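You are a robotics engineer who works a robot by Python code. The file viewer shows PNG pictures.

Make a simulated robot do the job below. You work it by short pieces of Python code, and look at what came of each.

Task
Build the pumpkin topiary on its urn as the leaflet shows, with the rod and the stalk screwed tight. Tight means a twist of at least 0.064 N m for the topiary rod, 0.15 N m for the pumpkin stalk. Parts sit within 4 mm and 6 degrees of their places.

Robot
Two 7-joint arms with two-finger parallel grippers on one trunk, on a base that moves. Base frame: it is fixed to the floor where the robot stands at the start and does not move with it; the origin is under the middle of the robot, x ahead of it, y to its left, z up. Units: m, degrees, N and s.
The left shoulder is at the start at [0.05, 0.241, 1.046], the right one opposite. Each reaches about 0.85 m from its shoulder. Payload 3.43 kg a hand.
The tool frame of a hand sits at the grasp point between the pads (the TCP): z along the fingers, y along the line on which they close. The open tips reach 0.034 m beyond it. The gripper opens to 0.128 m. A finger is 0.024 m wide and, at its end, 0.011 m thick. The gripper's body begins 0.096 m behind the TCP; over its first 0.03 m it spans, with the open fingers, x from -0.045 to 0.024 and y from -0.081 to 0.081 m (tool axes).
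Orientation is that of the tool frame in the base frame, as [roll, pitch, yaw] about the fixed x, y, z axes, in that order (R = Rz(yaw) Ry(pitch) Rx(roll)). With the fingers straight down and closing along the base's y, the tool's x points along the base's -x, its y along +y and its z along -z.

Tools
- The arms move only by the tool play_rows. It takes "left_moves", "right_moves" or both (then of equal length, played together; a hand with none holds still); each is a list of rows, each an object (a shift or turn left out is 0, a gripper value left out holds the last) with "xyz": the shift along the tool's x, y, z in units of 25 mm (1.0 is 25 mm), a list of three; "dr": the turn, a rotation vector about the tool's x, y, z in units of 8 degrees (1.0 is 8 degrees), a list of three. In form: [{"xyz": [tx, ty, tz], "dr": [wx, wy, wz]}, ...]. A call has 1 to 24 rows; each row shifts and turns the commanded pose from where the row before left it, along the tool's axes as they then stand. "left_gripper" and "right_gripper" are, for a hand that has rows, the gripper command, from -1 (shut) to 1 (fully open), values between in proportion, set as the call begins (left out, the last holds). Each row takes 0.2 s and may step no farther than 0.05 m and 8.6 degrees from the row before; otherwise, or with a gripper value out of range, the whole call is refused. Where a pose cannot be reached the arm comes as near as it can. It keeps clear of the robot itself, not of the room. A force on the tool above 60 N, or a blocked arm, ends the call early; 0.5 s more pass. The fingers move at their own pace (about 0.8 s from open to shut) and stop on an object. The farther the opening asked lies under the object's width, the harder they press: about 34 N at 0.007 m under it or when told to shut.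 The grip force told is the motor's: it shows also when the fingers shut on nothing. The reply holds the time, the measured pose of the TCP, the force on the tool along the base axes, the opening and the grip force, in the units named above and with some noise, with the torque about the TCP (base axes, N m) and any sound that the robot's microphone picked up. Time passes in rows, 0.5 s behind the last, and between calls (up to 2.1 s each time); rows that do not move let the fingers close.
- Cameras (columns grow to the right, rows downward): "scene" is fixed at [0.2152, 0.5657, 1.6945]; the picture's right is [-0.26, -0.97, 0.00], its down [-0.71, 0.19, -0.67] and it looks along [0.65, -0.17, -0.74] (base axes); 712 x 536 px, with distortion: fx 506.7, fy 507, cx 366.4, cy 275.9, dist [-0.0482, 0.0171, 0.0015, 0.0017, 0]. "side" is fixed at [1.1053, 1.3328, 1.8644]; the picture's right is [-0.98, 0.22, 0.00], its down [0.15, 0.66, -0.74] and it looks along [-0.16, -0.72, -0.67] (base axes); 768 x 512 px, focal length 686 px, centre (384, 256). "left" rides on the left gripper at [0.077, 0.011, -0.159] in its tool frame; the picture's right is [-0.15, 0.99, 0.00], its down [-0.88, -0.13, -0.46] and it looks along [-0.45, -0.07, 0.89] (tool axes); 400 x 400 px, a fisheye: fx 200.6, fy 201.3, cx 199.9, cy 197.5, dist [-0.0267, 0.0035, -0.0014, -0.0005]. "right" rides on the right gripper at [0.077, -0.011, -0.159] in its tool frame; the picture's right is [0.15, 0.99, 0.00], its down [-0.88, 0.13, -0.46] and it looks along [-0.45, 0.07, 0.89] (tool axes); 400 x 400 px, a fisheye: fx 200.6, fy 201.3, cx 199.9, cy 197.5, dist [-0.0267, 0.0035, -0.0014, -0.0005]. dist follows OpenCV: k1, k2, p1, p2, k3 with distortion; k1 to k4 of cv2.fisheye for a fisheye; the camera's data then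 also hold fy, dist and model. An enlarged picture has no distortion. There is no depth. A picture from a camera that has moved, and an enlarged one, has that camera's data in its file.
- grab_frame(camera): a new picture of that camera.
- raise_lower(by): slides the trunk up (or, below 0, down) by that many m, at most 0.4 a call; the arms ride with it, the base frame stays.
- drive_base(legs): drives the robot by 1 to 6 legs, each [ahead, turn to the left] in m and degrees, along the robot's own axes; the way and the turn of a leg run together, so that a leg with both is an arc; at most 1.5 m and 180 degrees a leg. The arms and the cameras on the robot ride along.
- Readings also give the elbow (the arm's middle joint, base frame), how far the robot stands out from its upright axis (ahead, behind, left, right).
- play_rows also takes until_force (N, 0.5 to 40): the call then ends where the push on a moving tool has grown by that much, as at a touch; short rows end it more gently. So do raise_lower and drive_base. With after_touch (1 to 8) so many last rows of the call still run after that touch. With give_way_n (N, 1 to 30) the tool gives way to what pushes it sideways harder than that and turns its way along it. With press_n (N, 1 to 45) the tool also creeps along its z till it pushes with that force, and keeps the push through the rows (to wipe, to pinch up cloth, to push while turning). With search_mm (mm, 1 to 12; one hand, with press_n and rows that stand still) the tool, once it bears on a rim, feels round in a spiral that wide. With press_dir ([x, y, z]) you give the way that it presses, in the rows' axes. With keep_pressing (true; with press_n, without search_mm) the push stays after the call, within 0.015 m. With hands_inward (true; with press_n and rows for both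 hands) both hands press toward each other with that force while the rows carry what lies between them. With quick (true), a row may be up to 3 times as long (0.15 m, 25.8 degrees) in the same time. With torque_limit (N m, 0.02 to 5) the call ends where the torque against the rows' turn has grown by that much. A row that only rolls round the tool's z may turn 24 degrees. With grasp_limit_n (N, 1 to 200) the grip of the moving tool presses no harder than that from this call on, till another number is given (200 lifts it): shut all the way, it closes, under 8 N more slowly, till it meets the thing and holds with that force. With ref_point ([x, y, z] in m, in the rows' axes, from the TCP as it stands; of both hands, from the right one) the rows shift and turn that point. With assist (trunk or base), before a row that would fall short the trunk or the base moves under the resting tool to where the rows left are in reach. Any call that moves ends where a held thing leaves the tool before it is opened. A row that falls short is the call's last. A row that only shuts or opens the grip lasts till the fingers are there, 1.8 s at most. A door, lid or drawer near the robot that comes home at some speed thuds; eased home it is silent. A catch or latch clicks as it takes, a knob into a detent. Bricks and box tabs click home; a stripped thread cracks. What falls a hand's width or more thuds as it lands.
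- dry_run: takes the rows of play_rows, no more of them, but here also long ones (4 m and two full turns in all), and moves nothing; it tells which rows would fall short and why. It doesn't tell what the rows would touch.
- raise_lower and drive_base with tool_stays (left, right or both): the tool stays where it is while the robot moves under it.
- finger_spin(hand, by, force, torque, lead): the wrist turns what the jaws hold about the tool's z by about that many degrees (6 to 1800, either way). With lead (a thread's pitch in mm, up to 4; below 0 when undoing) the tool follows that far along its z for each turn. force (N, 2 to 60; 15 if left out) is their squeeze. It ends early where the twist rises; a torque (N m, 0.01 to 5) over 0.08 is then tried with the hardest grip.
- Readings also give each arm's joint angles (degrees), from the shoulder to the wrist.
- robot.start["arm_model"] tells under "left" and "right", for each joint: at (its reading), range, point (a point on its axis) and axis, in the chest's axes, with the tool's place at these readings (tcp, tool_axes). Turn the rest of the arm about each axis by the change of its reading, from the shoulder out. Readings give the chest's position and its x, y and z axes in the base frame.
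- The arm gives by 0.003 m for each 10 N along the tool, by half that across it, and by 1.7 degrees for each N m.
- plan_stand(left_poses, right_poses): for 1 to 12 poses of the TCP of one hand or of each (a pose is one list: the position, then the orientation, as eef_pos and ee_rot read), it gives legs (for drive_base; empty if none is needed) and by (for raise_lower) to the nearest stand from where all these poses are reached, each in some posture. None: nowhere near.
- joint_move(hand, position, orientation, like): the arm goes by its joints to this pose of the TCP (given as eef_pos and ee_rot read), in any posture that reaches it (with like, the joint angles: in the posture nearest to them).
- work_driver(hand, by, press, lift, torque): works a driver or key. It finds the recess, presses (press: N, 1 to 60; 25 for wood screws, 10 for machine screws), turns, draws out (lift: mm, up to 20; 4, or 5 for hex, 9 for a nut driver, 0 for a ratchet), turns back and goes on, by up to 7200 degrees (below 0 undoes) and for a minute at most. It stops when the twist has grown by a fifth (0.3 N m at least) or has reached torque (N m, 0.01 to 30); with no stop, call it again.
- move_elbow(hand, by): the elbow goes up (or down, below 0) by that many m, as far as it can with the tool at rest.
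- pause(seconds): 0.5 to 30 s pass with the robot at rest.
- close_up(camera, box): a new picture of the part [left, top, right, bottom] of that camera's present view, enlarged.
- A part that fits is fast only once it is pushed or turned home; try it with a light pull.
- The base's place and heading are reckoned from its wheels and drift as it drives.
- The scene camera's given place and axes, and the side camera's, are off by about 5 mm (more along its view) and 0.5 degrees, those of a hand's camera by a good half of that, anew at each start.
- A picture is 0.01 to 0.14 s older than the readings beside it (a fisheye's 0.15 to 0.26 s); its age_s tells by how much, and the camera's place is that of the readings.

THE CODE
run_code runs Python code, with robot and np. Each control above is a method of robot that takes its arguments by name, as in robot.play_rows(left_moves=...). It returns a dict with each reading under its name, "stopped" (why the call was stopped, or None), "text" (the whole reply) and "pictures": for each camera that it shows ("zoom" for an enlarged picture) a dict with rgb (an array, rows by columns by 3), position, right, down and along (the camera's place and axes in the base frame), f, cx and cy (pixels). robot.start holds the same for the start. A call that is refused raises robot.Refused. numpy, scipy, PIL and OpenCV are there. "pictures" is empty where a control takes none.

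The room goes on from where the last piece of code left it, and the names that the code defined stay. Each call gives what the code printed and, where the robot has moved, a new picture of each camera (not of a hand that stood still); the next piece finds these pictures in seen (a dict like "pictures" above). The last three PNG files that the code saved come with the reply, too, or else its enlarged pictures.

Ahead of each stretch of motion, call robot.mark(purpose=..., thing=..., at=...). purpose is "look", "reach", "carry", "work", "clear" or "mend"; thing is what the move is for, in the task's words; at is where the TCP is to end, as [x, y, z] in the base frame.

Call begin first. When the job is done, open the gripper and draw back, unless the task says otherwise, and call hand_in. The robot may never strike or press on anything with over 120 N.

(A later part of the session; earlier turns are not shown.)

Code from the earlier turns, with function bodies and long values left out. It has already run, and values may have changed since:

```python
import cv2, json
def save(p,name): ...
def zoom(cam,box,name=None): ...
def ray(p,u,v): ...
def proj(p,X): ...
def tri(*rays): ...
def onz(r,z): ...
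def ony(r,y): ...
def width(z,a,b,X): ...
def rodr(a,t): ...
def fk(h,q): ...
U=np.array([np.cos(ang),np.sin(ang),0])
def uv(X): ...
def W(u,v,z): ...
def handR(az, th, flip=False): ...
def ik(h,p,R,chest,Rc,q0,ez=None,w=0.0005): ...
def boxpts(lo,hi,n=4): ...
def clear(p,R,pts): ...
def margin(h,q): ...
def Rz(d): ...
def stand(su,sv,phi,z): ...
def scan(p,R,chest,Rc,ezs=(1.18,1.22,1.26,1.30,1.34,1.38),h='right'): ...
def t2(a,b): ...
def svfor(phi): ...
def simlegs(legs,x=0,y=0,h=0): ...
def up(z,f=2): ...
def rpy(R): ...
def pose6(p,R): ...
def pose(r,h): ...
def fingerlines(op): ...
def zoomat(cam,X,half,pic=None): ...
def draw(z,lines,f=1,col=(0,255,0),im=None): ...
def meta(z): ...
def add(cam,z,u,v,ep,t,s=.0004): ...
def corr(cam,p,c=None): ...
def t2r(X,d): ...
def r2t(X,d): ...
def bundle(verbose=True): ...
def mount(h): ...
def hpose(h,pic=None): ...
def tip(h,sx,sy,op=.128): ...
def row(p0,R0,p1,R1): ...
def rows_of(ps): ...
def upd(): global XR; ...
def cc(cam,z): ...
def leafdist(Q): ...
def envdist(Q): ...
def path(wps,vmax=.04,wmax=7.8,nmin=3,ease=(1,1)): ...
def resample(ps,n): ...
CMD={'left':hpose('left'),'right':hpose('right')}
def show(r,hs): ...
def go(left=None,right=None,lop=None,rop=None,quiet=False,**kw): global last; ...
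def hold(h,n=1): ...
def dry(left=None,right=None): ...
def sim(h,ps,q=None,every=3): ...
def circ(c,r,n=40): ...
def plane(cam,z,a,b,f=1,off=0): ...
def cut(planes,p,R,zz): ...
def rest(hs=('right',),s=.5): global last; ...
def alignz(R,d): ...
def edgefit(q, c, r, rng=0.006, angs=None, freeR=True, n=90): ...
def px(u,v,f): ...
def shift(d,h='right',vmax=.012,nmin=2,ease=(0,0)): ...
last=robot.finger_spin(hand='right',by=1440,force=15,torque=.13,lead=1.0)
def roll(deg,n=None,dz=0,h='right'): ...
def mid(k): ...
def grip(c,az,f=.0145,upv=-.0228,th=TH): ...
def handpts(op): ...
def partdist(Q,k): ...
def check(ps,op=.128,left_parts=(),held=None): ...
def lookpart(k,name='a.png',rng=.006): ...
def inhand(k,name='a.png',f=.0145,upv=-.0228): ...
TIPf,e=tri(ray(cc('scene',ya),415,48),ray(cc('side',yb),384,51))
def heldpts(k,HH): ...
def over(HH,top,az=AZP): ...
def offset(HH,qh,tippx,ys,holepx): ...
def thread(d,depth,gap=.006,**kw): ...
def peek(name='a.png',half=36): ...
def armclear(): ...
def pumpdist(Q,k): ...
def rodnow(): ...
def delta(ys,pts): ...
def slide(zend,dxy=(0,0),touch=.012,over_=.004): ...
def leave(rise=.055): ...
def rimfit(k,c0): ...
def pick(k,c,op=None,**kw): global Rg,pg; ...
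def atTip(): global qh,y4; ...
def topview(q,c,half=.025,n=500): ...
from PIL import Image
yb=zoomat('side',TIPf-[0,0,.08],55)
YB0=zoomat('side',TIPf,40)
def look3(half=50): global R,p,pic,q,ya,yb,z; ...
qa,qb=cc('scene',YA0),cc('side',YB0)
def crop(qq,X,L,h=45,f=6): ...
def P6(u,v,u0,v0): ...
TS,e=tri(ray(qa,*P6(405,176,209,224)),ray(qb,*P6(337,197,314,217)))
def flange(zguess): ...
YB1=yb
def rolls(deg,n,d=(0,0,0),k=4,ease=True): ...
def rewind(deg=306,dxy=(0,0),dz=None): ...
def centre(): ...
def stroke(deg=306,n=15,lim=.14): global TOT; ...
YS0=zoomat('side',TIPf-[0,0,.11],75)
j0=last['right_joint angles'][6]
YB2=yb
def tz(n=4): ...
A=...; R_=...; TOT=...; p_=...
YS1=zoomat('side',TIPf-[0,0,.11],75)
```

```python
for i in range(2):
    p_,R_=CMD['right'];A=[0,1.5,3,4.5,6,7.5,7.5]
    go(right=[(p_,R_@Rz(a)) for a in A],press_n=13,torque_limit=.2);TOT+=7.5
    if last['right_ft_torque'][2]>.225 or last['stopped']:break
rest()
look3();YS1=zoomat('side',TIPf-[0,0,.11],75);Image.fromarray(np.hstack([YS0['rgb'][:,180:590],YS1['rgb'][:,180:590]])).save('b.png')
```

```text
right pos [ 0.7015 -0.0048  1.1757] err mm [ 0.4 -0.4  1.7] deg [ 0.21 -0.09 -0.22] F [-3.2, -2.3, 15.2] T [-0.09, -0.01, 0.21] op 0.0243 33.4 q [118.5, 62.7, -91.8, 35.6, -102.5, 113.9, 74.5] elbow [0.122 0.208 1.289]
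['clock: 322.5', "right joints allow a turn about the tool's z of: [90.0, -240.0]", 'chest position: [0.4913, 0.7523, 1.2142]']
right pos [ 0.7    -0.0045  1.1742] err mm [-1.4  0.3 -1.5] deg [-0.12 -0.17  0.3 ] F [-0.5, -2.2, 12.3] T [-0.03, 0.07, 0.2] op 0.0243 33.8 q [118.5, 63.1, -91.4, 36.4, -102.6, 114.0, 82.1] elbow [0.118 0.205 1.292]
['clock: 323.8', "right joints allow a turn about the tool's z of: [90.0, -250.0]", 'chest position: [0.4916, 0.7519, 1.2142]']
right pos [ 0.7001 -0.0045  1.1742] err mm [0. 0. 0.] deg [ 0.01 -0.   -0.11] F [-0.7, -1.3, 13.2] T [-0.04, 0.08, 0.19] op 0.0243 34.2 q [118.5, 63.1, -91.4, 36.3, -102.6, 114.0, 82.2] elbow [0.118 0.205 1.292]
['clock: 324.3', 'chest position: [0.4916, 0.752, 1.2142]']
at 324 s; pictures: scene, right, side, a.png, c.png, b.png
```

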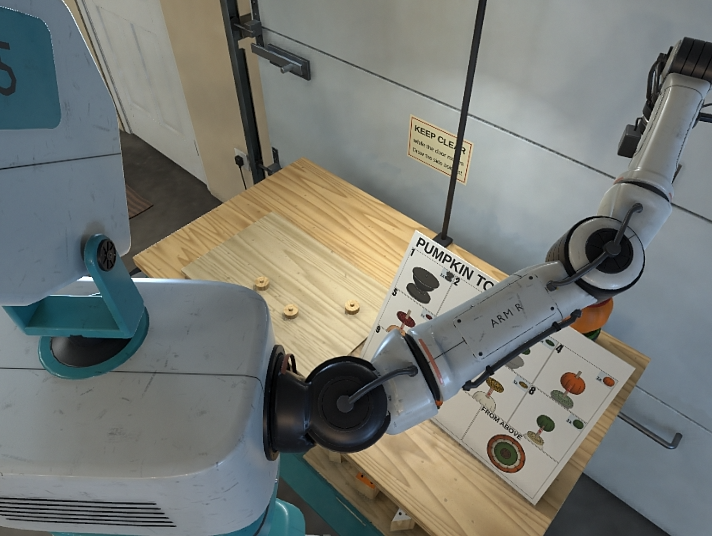

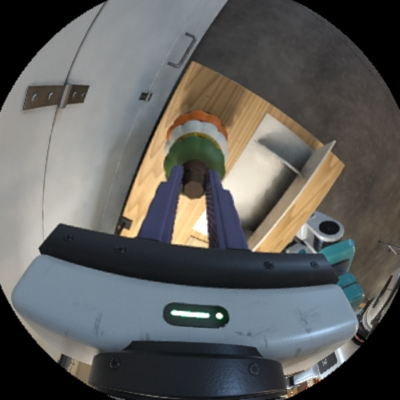

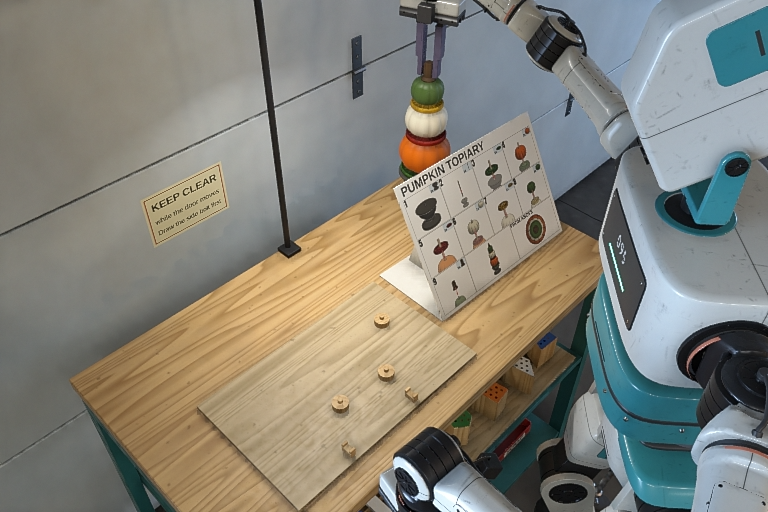

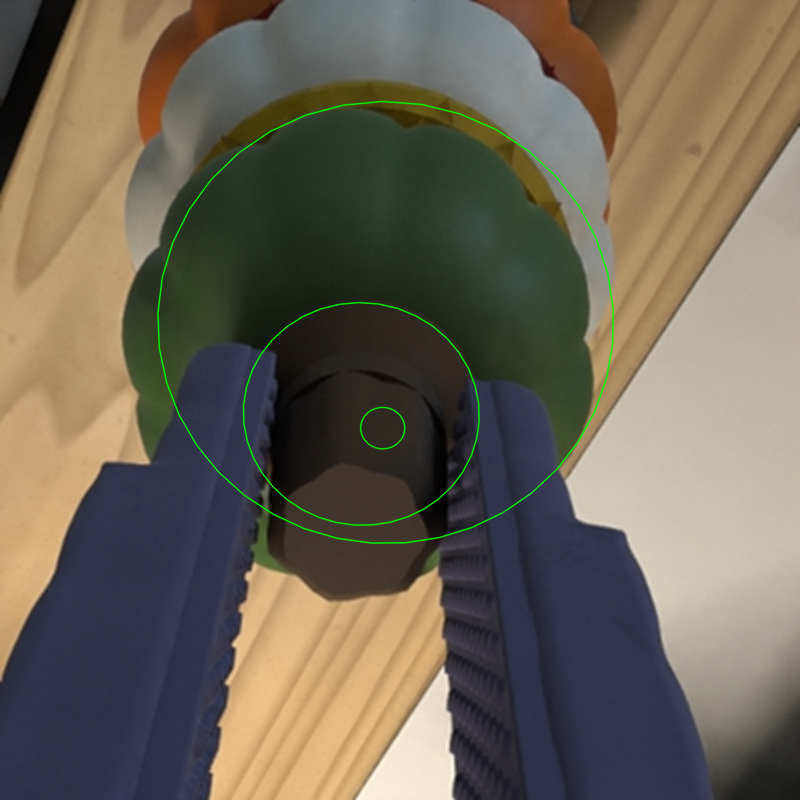

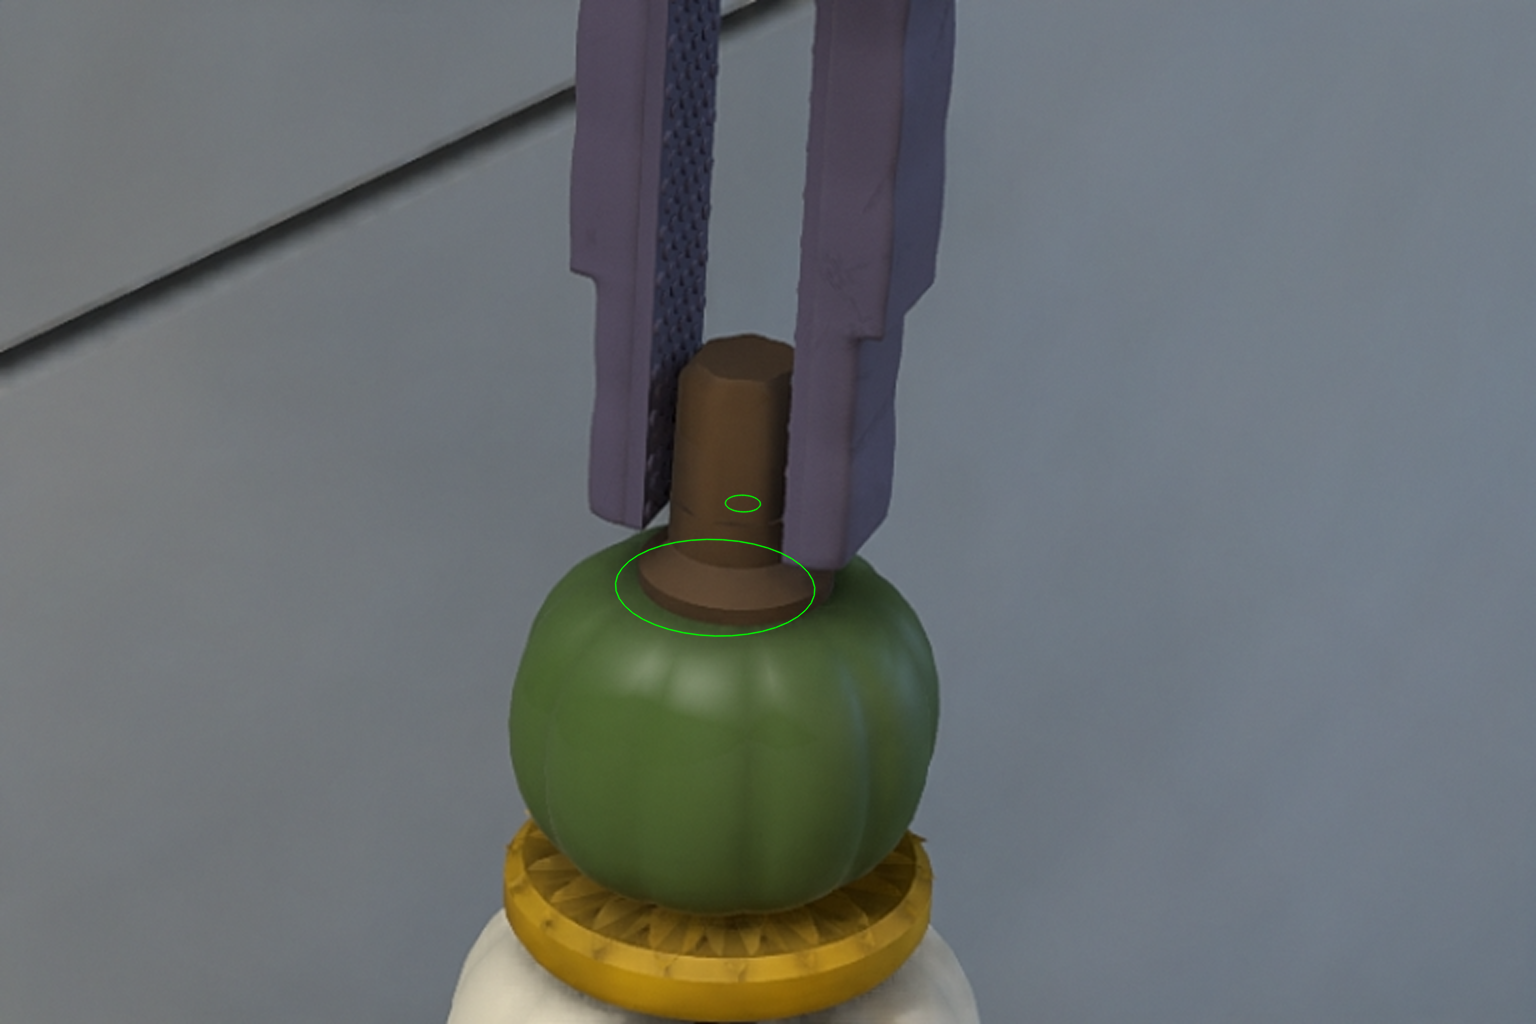

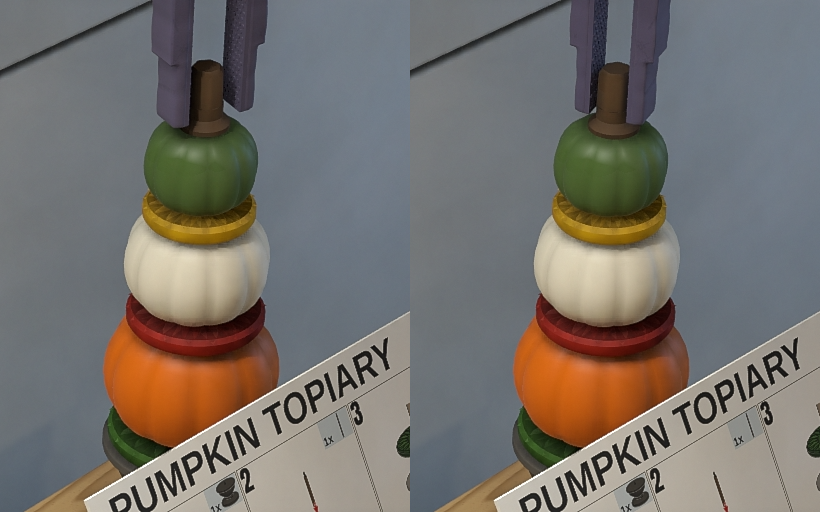

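```python
def sub(A,B,box):
    l,t,r_,b_=box;a=cv2.GaussianBlur(cv2.cvtColor(A['rgb'],cv2.COLOR_RGB2GRAY).astype(np.float32),(0,0),1.2);b=cv2.GaussianBlur(cv2.cvtColor(B['rgb'],cv2.COLOR_RGB2GRAY).astype(np.float32),(0,0),1.2)
    M=np.array([[1,0,l],[0,1,t]],np.float32)
    c_,M=cv2.findTransformECC(a[t:b_,l:r_],b,M,cv2.MOTION_TRANSLATION,(3,100,1e-6),None,1);return (np.array([M[0,2]-l,M[1,2]-t])).round(2),round(c_,3)
boxes={'green L':(245,285,290,390),'green R':(435,285,480,390),'green grooves':(315,325,440,430),'yellow inner':(300,455,430,490),'white L':(215,455,262,510),'wall':(20,90,250,190)}
for nm,Bp in(('on stud',YB1),('torque stop',YB2),('now',yb)):
    print(nm,{k:tuple(sub(YB0,Bp,b)[0].tolist()) for k,b in boxes.items()})
b2={'green':(320,140,440,200),'white':(300,245,455,300),'white grooves':(335,255,425,315),'orange':(280,340,400,420),'orange grooves':(320,362,400,415),'wreath':(278,420,330,470)}
print({k:tuple(sub(YS0,YS1,b)[0].tolist()) for k,b in b2.items()})
zz=zoomat('side',np.r_[TS[:2],1.13],14);Image.fromarray(zz['rgb']).save('a.png')
```

```text
on stud {'green L': (0.10000000149011612, -0.009999999776482582), 'green R': (0.12999999523162842, -0.10999999940395355), 'green grooves': (0.07999999821186066, 0.5400000214576721), 'yellow inner': (0.07000000029802322, 0.14000000059604645), 'white L': (0.10000000149011612, 0.019999999552965164), 'wall': (-0.10999999940395355, 0.05000000074505806)}
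torque stop {'green L': (-0.9599999785423279, 0.23000000417232513), 'green R': (-0.9399999976158142, -0.009999999776482582), 'green grooves': (-1.3200000524520874, 0.6200000047683716), 'yellow inner': (-0.49000000953674316, 0.029999999329447746), 'white L': (-0.4099999964237213, 0.019999999552965164), 'wall': (-0.09000000357627869, 0.05000000074505806)}
now {'green L': (-0.3700000047683716, 0.800000011920929), 'green R': (-0.25999999046325684, 0.8600000143051147), 'green grooves': (-1.1799999475479126, 1.2599999904632568), 'yellow inner': (-0.47999998927116394, 0.7400000095367432), 'white L': (-0.029999999329447746, 0.23999999463558197), 'wall': (-0.17000000178813934, 0.10000000149011612)}
{'green': (-0.07999999821186066, 0.18000000715255737), 'white': (-0.10000000149011612, 0.4000000059604645), 'white grooves': (-0.4099999964237213, 0.27000001072883606), 'orange': (-0.1599999964237213, 0.28999999165534973), 'orange grooves': (-0.30000001192092896, 0.25999999046325684), 'wreath': (-0.15000000596046448, 0.09000000357627869)}
at 324 s; pictures: a.png
```

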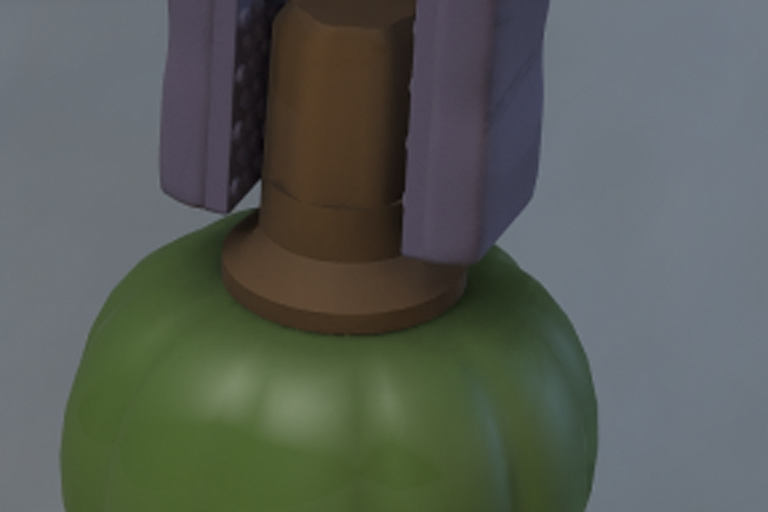

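```python
p_,R_=CMD['right'];A=[0,1,3,5,7,9,11,13,14,14]
go(right=[(p_,R_@Rz(a)) for a in A],press_n=13,torque_limit=.15);TOT+=14
rest()
look3();YS1=zoomat('side',TIPf-[0,0,.11],75);Image.fromarray(np.hstack([YS0['rgb'][:,180:590],YS1['rgb'][:,180:590]])).save('b.png')
print({k:sub(YB0,yb,b)[0] for k,b in boxes.items()});print({k:sub(YS0,YS1,b)[0] for k,b in b2.items()})
```

```text
right pos [ 0.7008 -0.0047  1.1747] err mm [ 0.7 -0.1  0.5] deg [-0.04  0.08 -0.13] F [-1.6, -1.2, 13.0] T [-0.15, 0.16, 0.17] op 0.0241 33.7 q [118.2, 62.9, -90.6, 36.1, -103.2, 114.1, 96.1] elbow [0.121 0.205 1.289]
['clock: 327.9', "right joints allow a turn about the tool's z of: [70.0, -270.0]", 'chest position: [0.4914, 0.7521, 1.2142]']
right pos [ 0.7008 -0.0047  1.1747] err mm [ 0.1 -0.   0. ] deg [ 0.01 -0.   -0.06] F [-2.3, -1.4, 12.2] T [-0.09, 0.1, 0.14] op 0.0241 33.7 q [118.2, 62.9, -90.6, 36.1, -103.2, 114.1, 96.2] elbow [0.121 0.205 1.289]
['clock: 328.4', 'chest position: [0.4914, 0.7521, 1.2142]']
{'green L': array([-0.63,  1.03], dtype=float32), 'green R': array([-0.4 ,  0.98], dtype=float32), 'green grooves': array([-1.63,  1.38], dtype=float32), 'yellow inner': array([-0.82,  0.78], dtype=float32), 'white L': array([-0.12,  0.39], dtype=float32), 'wall': array([-0.22,  0.12], dtype=float32)}
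{'green': array([-0.18,  0.26], dtype=float32), 'white': array([-0.17,  0.39], dtype=float32), 'white grooves': array([-0.57,  0.4 ], dtype=float32), 'orange': array([-0.2,  0.3], dtype=float32), 'orange grooves': array([-0.4 ,  0.22], dtype=float32), 'wreath': array([-0.15,  0.09], dtype=float32)}
at 328 s; pictures: scene, right, side, a.png, c.png, b.png
```

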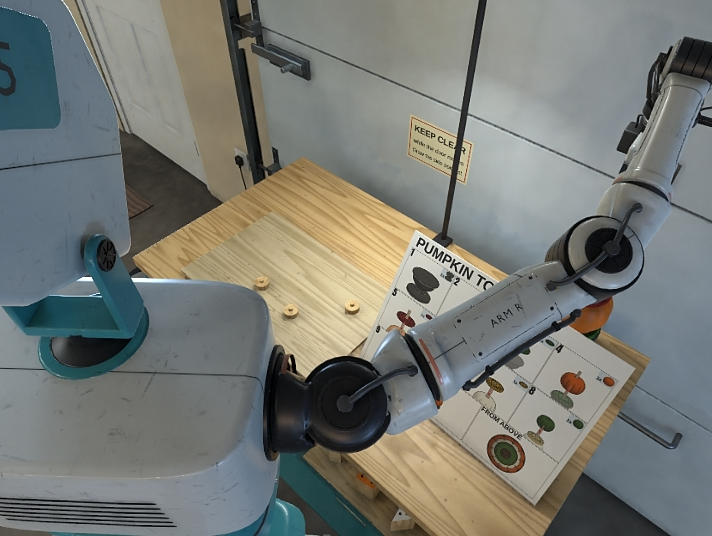

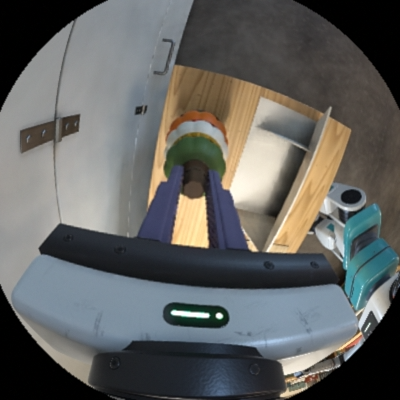

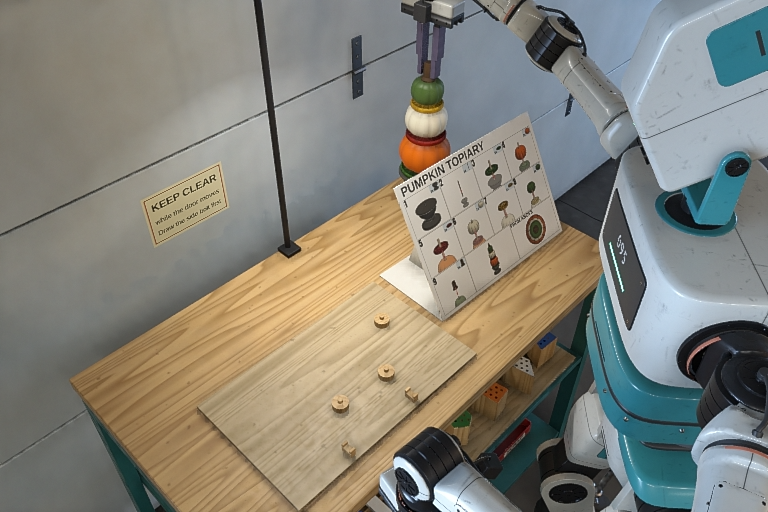

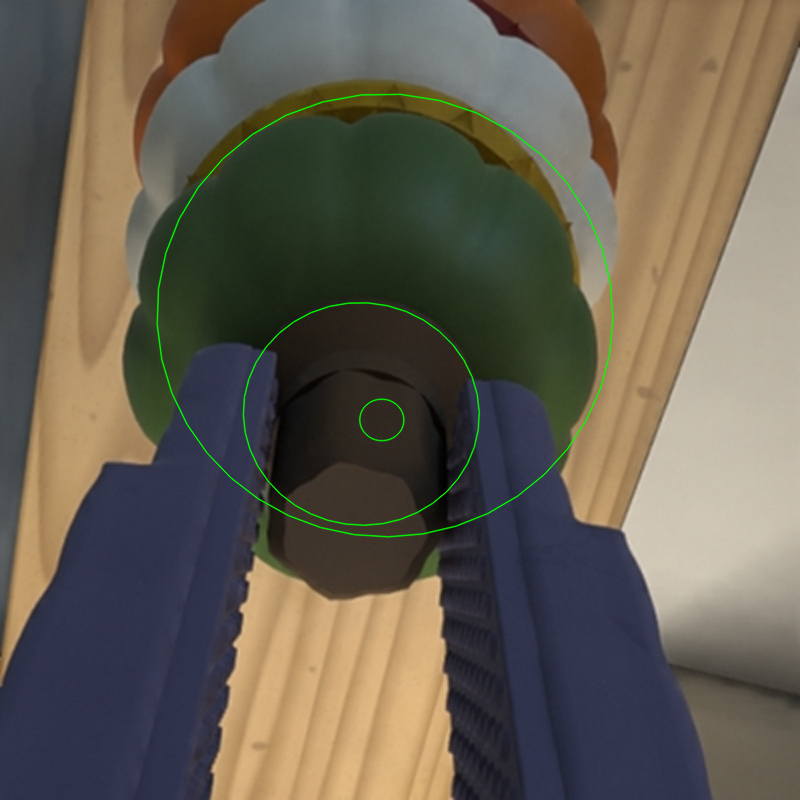

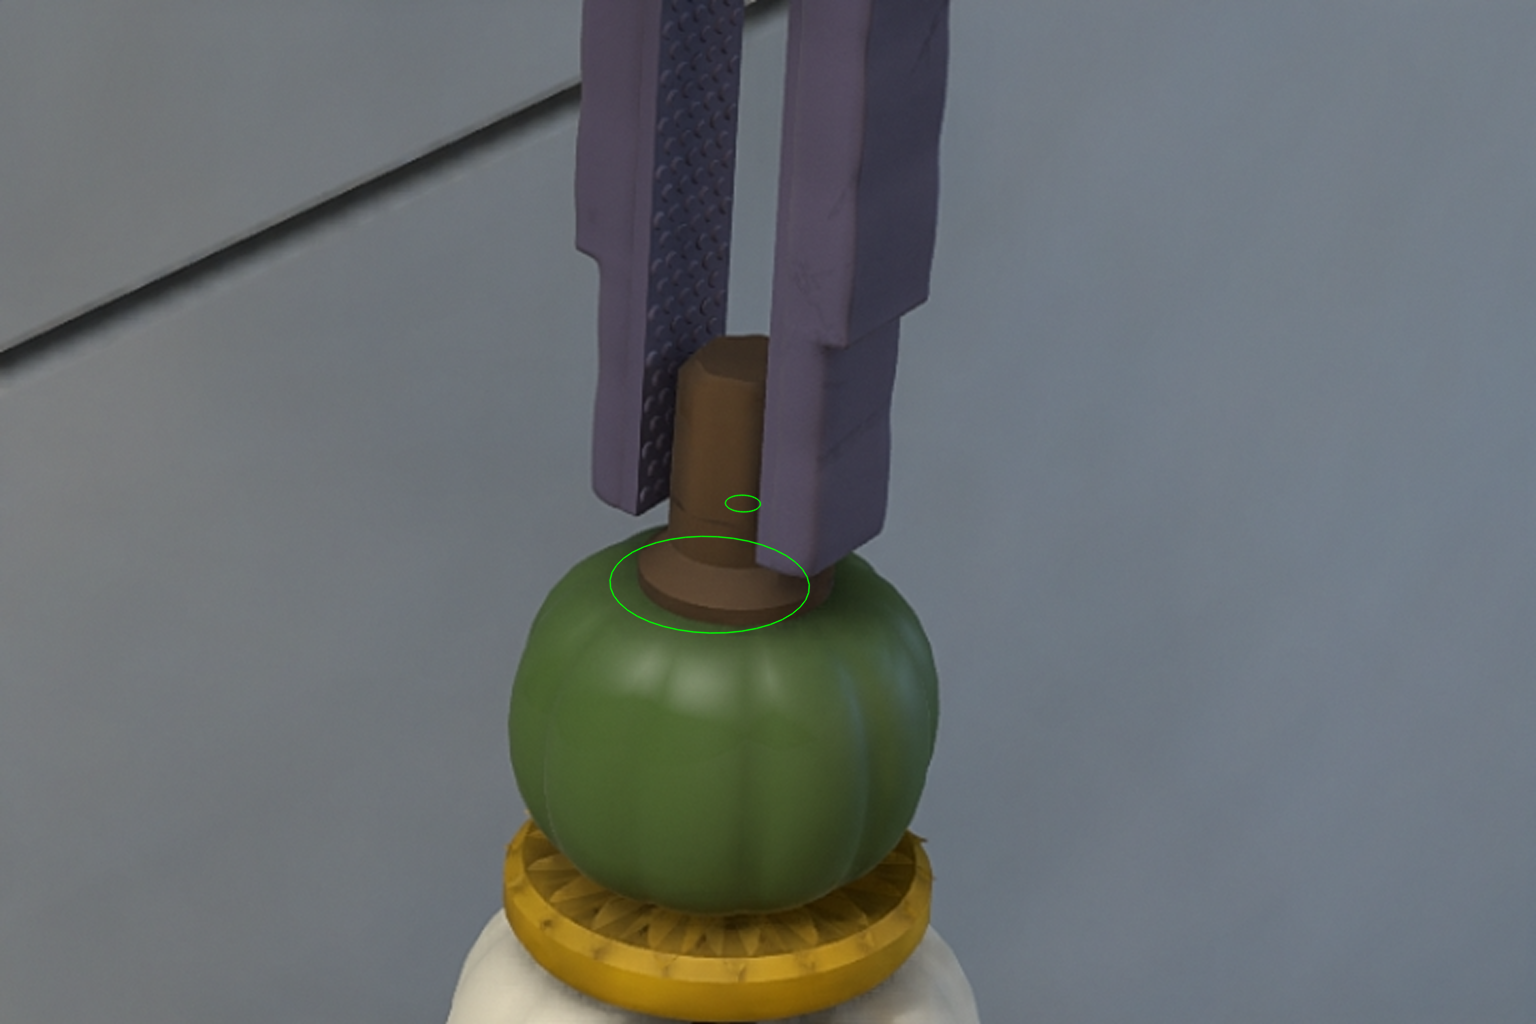

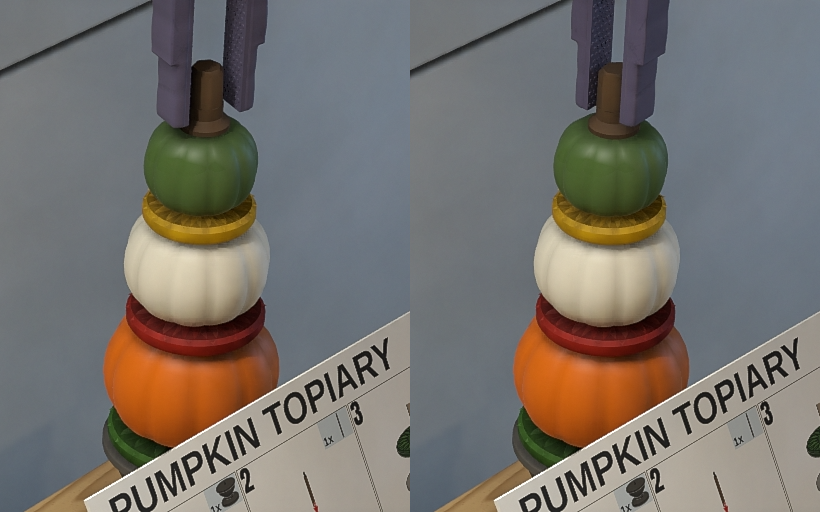

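```python
YB3=yb
from scipy.ndimage import gaussian_filter1d
def vedge(P_,cols,y0,y1,fn):
    im=fn(P_['rgb'].astype(float));o=[]
    for c_ in cols:
        v=im[y0:y1,c_-2:c_+3].mean(1);g=np.abs(gaussian_filter1d(v,1.0,order=1));k=np.argmax(g[1:-1])+1
        o.append(y0+k+.5*(g[k-1]-g[k+1])/(g[k-1]-2*g[k]+g[k+1]))
    return np.array(o)
rg=lambda a:(a[...,0]-a[...,1])/(a[...,0]+a[...,1]+5)
bl=lambda a:a[...,2]
for nm,P_ in(('free',YB0),('on stud',YB1),('stop',YB2),('now',YB3)):
    f_=vedge(P_,range(352,384,4),296,318,rg)
    L_=vedge(P_,range(284,296,3),270,300,bl);R_2=vedge(P_,range(444,453,3),270,310,bl)
    print(nm,'flange',f_.mean().round(2),'pumpkin shoulders',L_.mean().round(2),R_2.mean().round(2),((L_.mean()+R_2.mean())/2).round(2))
Image.fromarray(np.hstack([cv2.resize(P_['rgb'][255:335,300:440],None,fx=5,fy=5,interpolation=cv2.INTER_CUBIC) for P_ in(YB2,YB3)])).save('a.png')
Image.fromarray(np.hstack([cv2.resize(P_['rgb'][380:500,265:385],None,fx=5,fy=5,interpolation=cv2.INTER_CUBIC) for P_ in(YS0,YS1)])).save('b.png')
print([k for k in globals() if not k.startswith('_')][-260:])
```

```text
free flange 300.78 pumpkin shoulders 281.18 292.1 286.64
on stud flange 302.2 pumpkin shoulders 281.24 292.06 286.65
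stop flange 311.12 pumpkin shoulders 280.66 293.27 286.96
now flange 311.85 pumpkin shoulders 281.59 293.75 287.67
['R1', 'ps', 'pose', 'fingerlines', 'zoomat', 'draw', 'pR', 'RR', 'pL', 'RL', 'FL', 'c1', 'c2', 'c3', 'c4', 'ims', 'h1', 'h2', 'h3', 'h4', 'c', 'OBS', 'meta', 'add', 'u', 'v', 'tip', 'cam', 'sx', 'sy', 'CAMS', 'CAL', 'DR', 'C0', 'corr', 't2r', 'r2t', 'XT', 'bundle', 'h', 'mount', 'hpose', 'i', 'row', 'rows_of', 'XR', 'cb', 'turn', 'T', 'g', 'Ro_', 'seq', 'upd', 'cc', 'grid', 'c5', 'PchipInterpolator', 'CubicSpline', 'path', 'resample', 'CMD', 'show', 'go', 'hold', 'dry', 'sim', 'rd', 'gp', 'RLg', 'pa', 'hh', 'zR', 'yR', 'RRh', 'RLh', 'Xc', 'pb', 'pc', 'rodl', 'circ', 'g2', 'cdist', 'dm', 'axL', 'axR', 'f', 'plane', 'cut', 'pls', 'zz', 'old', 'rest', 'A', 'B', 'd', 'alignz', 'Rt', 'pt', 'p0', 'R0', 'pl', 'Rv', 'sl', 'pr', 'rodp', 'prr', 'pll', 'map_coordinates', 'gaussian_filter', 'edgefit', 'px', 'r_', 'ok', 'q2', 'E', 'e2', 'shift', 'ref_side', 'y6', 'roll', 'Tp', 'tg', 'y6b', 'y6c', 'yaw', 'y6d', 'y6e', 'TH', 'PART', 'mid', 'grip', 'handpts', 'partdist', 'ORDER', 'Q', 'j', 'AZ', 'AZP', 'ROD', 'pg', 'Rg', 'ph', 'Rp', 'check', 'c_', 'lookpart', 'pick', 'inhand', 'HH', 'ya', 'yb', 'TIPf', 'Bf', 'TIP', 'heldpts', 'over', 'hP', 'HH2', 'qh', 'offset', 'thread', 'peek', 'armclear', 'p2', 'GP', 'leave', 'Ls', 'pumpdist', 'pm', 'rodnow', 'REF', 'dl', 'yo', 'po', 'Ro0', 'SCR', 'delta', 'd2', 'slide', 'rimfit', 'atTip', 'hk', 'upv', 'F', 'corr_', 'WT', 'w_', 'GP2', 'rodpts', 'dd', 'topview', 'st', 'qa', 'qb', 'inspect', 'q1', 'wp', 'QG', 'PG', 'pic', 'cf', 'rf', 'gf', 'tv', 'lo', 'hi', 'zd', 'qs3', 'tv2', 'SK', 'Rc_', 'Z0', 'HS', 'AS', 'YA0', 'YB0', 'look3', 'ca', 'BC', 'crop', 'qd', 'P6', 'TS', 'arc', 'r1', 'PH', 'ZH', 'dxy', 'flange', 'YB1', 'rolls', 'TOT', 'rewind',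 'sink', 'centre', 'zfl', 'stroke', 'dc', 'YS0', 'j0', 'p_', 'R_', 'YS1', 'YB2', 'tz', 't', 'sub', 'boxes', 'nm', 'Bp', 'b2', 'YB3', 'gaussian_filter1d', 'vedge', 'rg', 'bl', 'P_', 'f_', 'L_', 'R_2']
at 328 s; pictures: a.png, b.png
```

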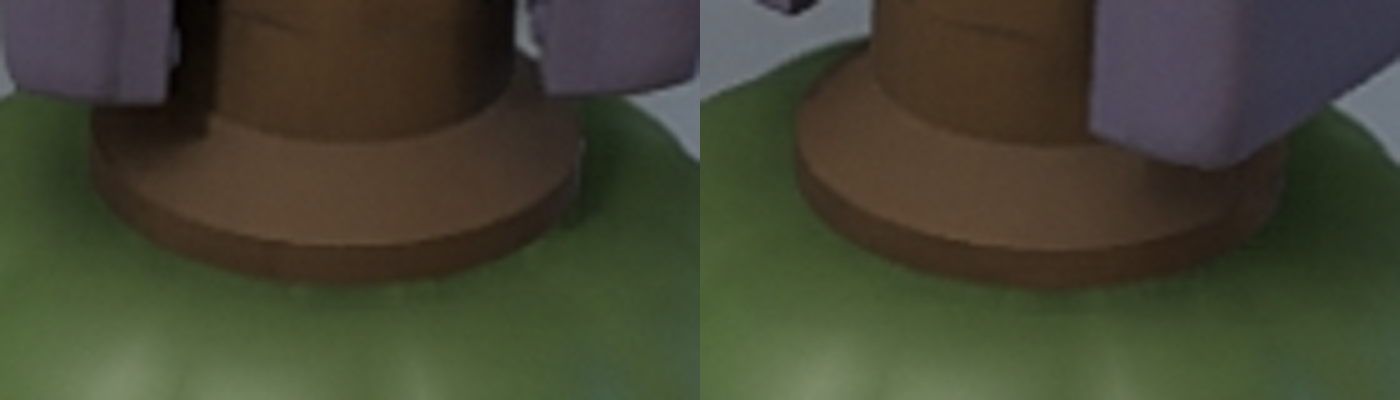

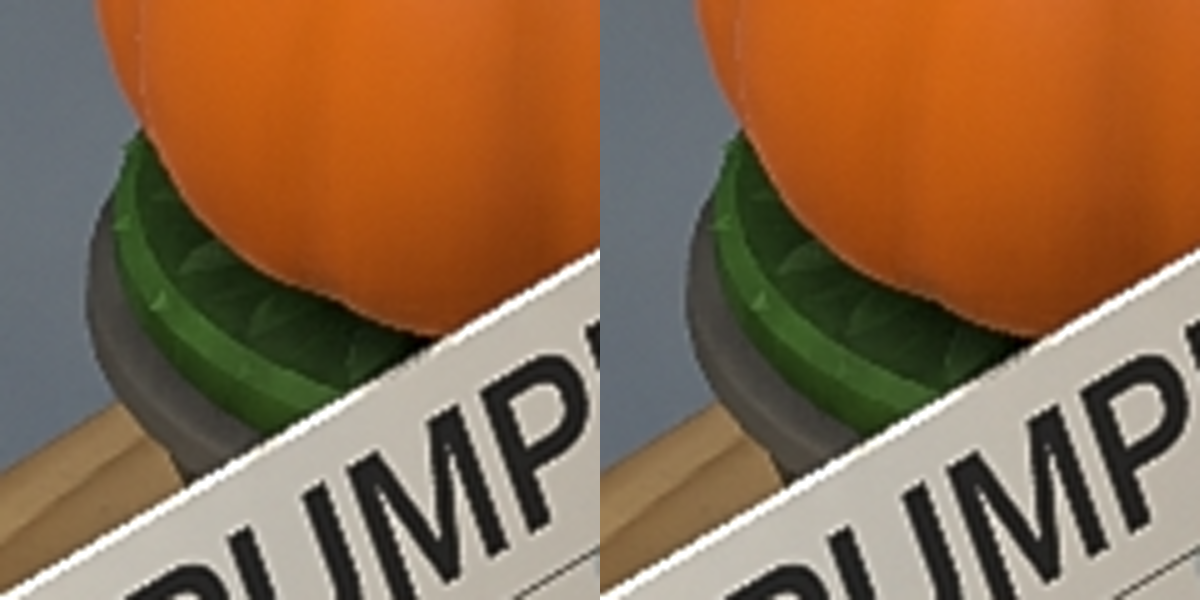

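```python
def meas():
    global yb,YS1
    yb=zoomat('side',TIPf,40);YS1=zoomat('side',TIPf-[0,0,.11],75)
    f_=vedge(yb,range(352,384,4),296,318,rg);L_=vedge(yb,range(284,296,3),270,300,bl);R_2=vedge(yb,range(444,453,3),270,310,bl)
    print('flange',f_.mean().round(2),'pumpkin',((L_.mean()+R_2.mean())/2).round(2),{k:np.round(sub(YB0,yb,b)[0].astype(float),2).tolist() for k,b in boxes.items()})
    print({k:np.round(sub(YS0,YS1,b)[0].astype(float),2).tolist() for k,b in b2.items()})
    Image.fromarray(np.hstack([YS0['rgb'][:,180:590],YS1['rgb'][:,180:590],yb['rgb'][:,180:590]])).save('a.png')
p_,R_=CMD['right'];A=[0,.5,1,2,3,4,5,6,7,8]
go(right=[(p_,R_@Rz(a)) for a in A],press_n=3,torque_limit=.15);TOT+=8
rest();meas()
```

```text
right pos [ 0.701  -0.0046  1.1749] err mm [0.2 0.1 0.2] deg [ 0.08  0.01 -0.2 ] F [1.5, 1.1, 3.4] T [0.07, -0.07, 0.29] op 0.024 33.7 q [118.1, 62.9, -90.2, 36.0, -103.5, 114.3, 104.2] elbow [0.121 0.205 1.289]
['clock: 332.6', "right joints allow a turn about the tool's z of: [60.0, -270.0]", 'chest position: [0.4926, 0.7511, 1.215]']
right pos [ 0.701  -0.0046  1.1749] err mm [ 0.  -0.1 -0. ] deg [ 0.    0.   -0.14] F [1.0, -0.2, 4.5] T [0.06, -0.01, 0.22] op 0.0239 34.1 q [118.2, 62.9, -90.2, 35.9, -103.5, 114.4, 104.3] elbow [0.121 0.205 1.289]
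['clock: 333.1', 'chest position: [0.4927, 0.7511, 1.215]']
flange 311.53 pumpkin 287.96 {'green L': [-1.24, 1.24], 'green R': [-0.91, 1.23], 'green grooves': [-3.04, 1.34], 'yellow inner': [-2.2, 0.83], 'white L': [-0.79, 0.61], 'wall': [-0.27, 0.14]}
{'green': [-0.5, 0.26], 'white': [-0.61, 0.38], 'white grooves': [-1.29, 0.65], 'orange': [-0.68, 0.38], 'orange grooves': [-1.33, 0.3], 'wreath': [-0.54, 0.27]}
at 333 s; pictures: scene, right, side, a.png
```

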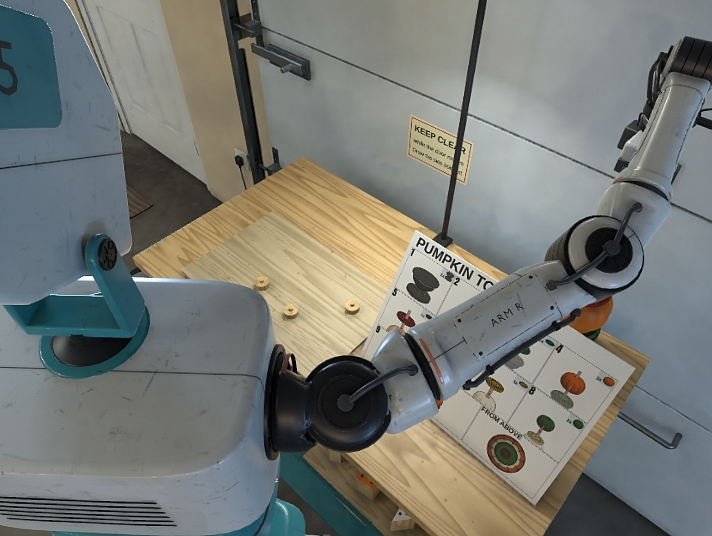

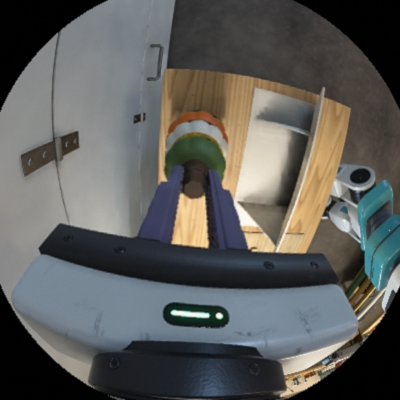

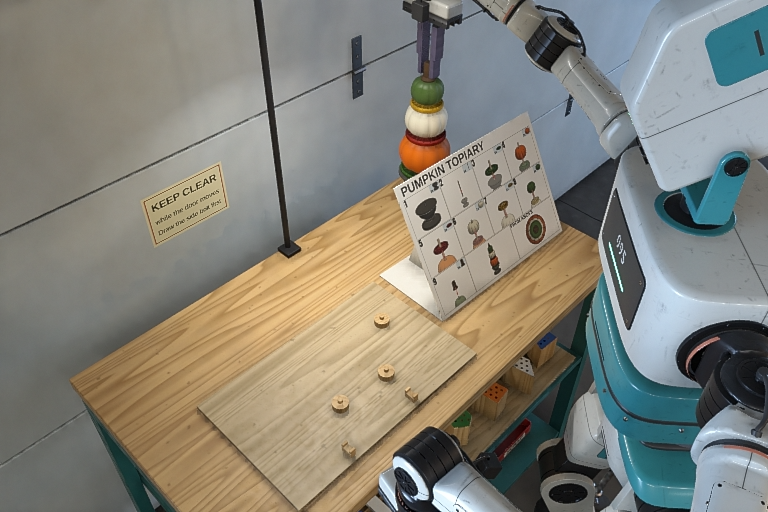

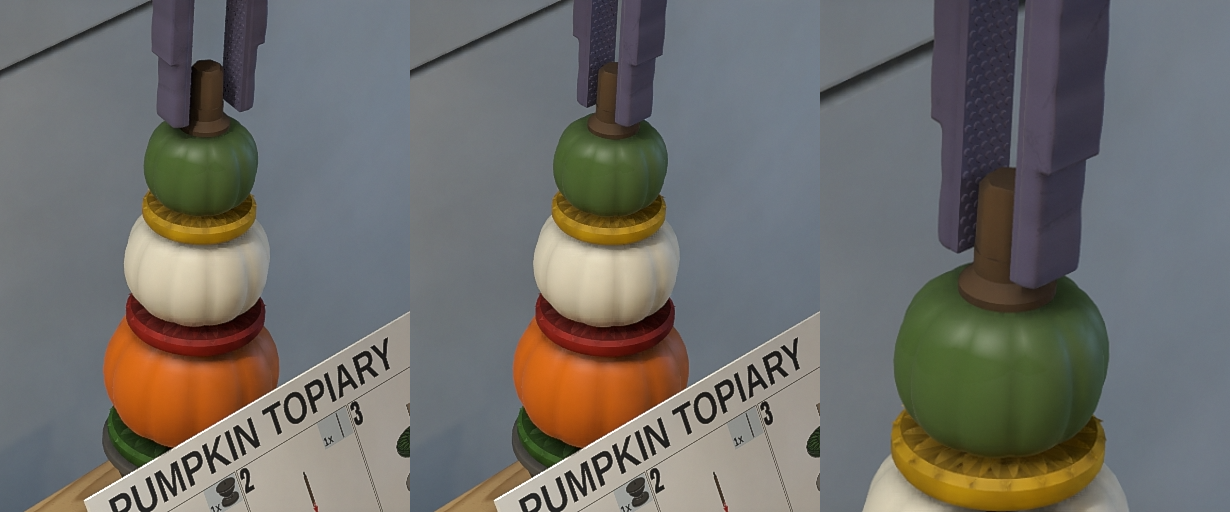

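```python
YB4=yb;qb=cc('side',YB0)
def front(r,z,cols,c=TS):
    t=np.radians(np.linspace(73-60,73+60,400));u=proj(qb,np.stack([c[0]+r*np.cos(t),c[1]+r*np.sin(t),0*t+z],1));o=np.argsort(u[:,0]);return np.interp(list(cols),u[o,0],u[o,1]).mean()
cols=range(352,384,4);k=(front(.01715,1.126,cols)-front(.01715,1.127,cols));print('px/mm',k)
for nm,y in(('on stud',302.2),('stop',311.12),('13N',311.85),('now',311.53)): print(nm,[round(1127-(y-front(r,1.127,cols))/k,2) for r in(.017,.01715)])
im=YB0['rgb'].astype(float)
for c_ in(365,367,369,371): print(c_,im[288:300,c_,2].astype(int),im[288:300,c_,0].astype(int))
print('stud base front at z=1.127:',front(.003,1.127,range(366,371)))
L=[circ(np.r_[TS[:2],1.1265],.003),circ(np.r_[TS[:2],1.1265],.004),circ(TS,.002)]
Image.fromarray(np.hstack([crop(qq,TIPf-[0,0,.008],L,40,8) for qq in(qa,qb)])).save('a.png')
top=lambda P_,y0,y1:vedge(P_,range(368,382,3),y0,y1,bl).mean()
print('top',top(YB1,150,175),top(YB2,155,180))
```

```text
px/mm 2.653514742888376
on stud [np.float64(1130.53), np.float64(1130.61)]
stop [np.float64(1127.17), np.float64(1127.25)]
13N [np.float64(1126.89), np.float64(1126.97)]
now [np.float64(1127.01), np.float64(1127.09)]
365 [255 255 255 255 221  82  27  71  82  68  56  47] [255 255 255 255 227  96  51 103 120 111 104  98]
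367 [255 255 255 255 225  86  22  63  78  69  61  53] [255 255 255 255 229  97  45  96 119 115 110 104]
369 [135 139 111 130 127  56  25  51  66  63  55  53] [140 143 115 135 135  71  52  88 111 111 106 105]
371 [76 79 78 73 64 40 34 51 60 57 54 54] [ 79  82  80  78  75  61  67  95 112 110 108 107]
stud base front at z=1.127: 292.2024745923421
224 239
329 232
top 156.20900756816476 166.52683207476457
at 333 s; pictures: a.png
```

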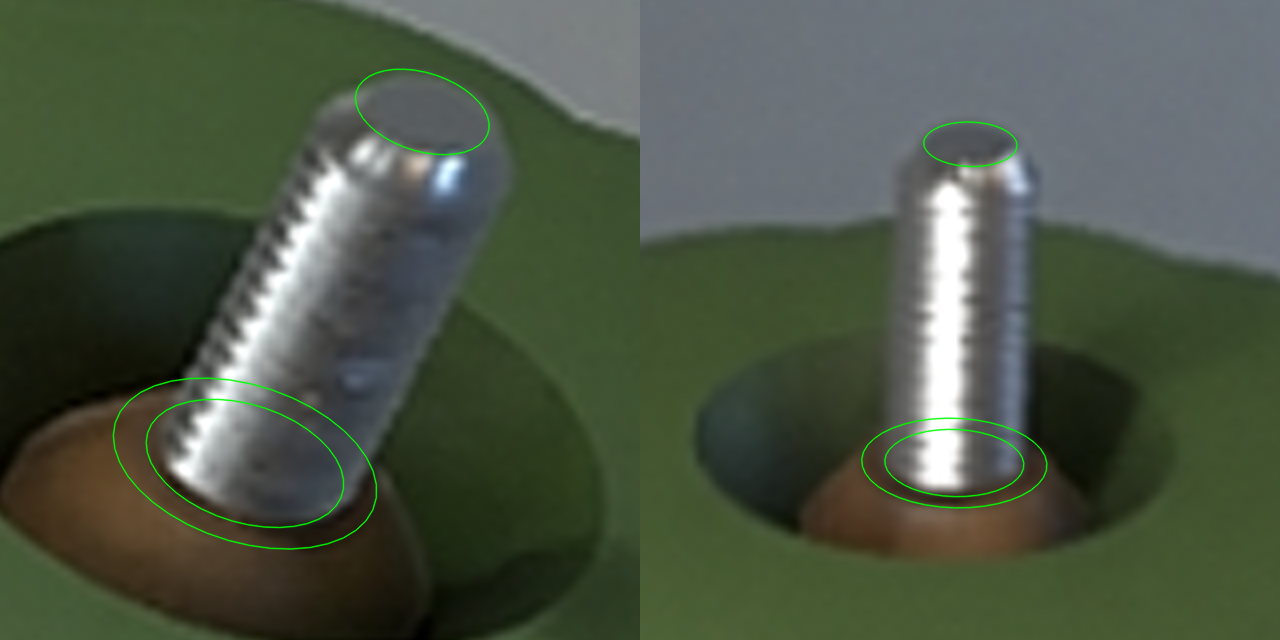

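```python
pe=W(.37,.38,1.21)
robot.mark(purpose='clear',thing='pumpkin stalk',at=[float(x) for x in pe])
p_,R_=CMD['right'];yaw=np.degrees(np.arctan2(R_[1,0],R_[0,0]))
mk=lambda p_,R_:path([(p_,R_),(p_+[0,0,.02]+.006*U,R_),(p_+[0,0,.035]+.06*U,handR(yaw+5,2)),(pe,handR(-125,12))],vmax=.03)
ps=mk(p_,R_);t=dry(right=ps);print(yaw,len(ps),check(ps,.065),t);assert 'every row' in t
go(right=hold('right',1),rop=.065,quiet=True);CMD['right']=hpose('right');print(last['right_opening'],last['right_ft_force']);assert last['right_opening']>.055
go(right=mk(*CMD['right']))
ya=zoomat('scene',TIPf-[0,0,.09],75);yb=zoomat('side',TIPf-[0,0,.11],72)
Image.fromarray(up(ya,2)).save('a.png');Image.fromarray(up(yb,2)).save('b.png')
zr=zoomat('right',TIPf-[0,0,.15],60);Image.fromarray(up(zr,2)).save('c.png')
```

```text
-151.06982364052203 13 {'env': (112, 12.0)} every row is in reach
0.0655 [0.4, 0.0, -0.2]
right pos [0.8303 0.1976 1.2084] err mm [ 0.8 -1.2 -1.6] deg [ 0.19  0.13 -0.33] F [-1.1, 0.3, -0.8] T [0.02, 0.01, 0.01] op 0.0655 0.0 q [132.8, 47.3, -118.6, 69.9, -75.7, 111.0, 123.6] elbow [0.179 0.195 1.361]
['clock: 337.7', "right joints allow a turn about the tool's z of: [50.0, -290.0]", 'chest position: [0.4933, 0.7509, 1.2139]']
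at 338 s; pictures: scene, right, side, a.png, b.png, c.png
```

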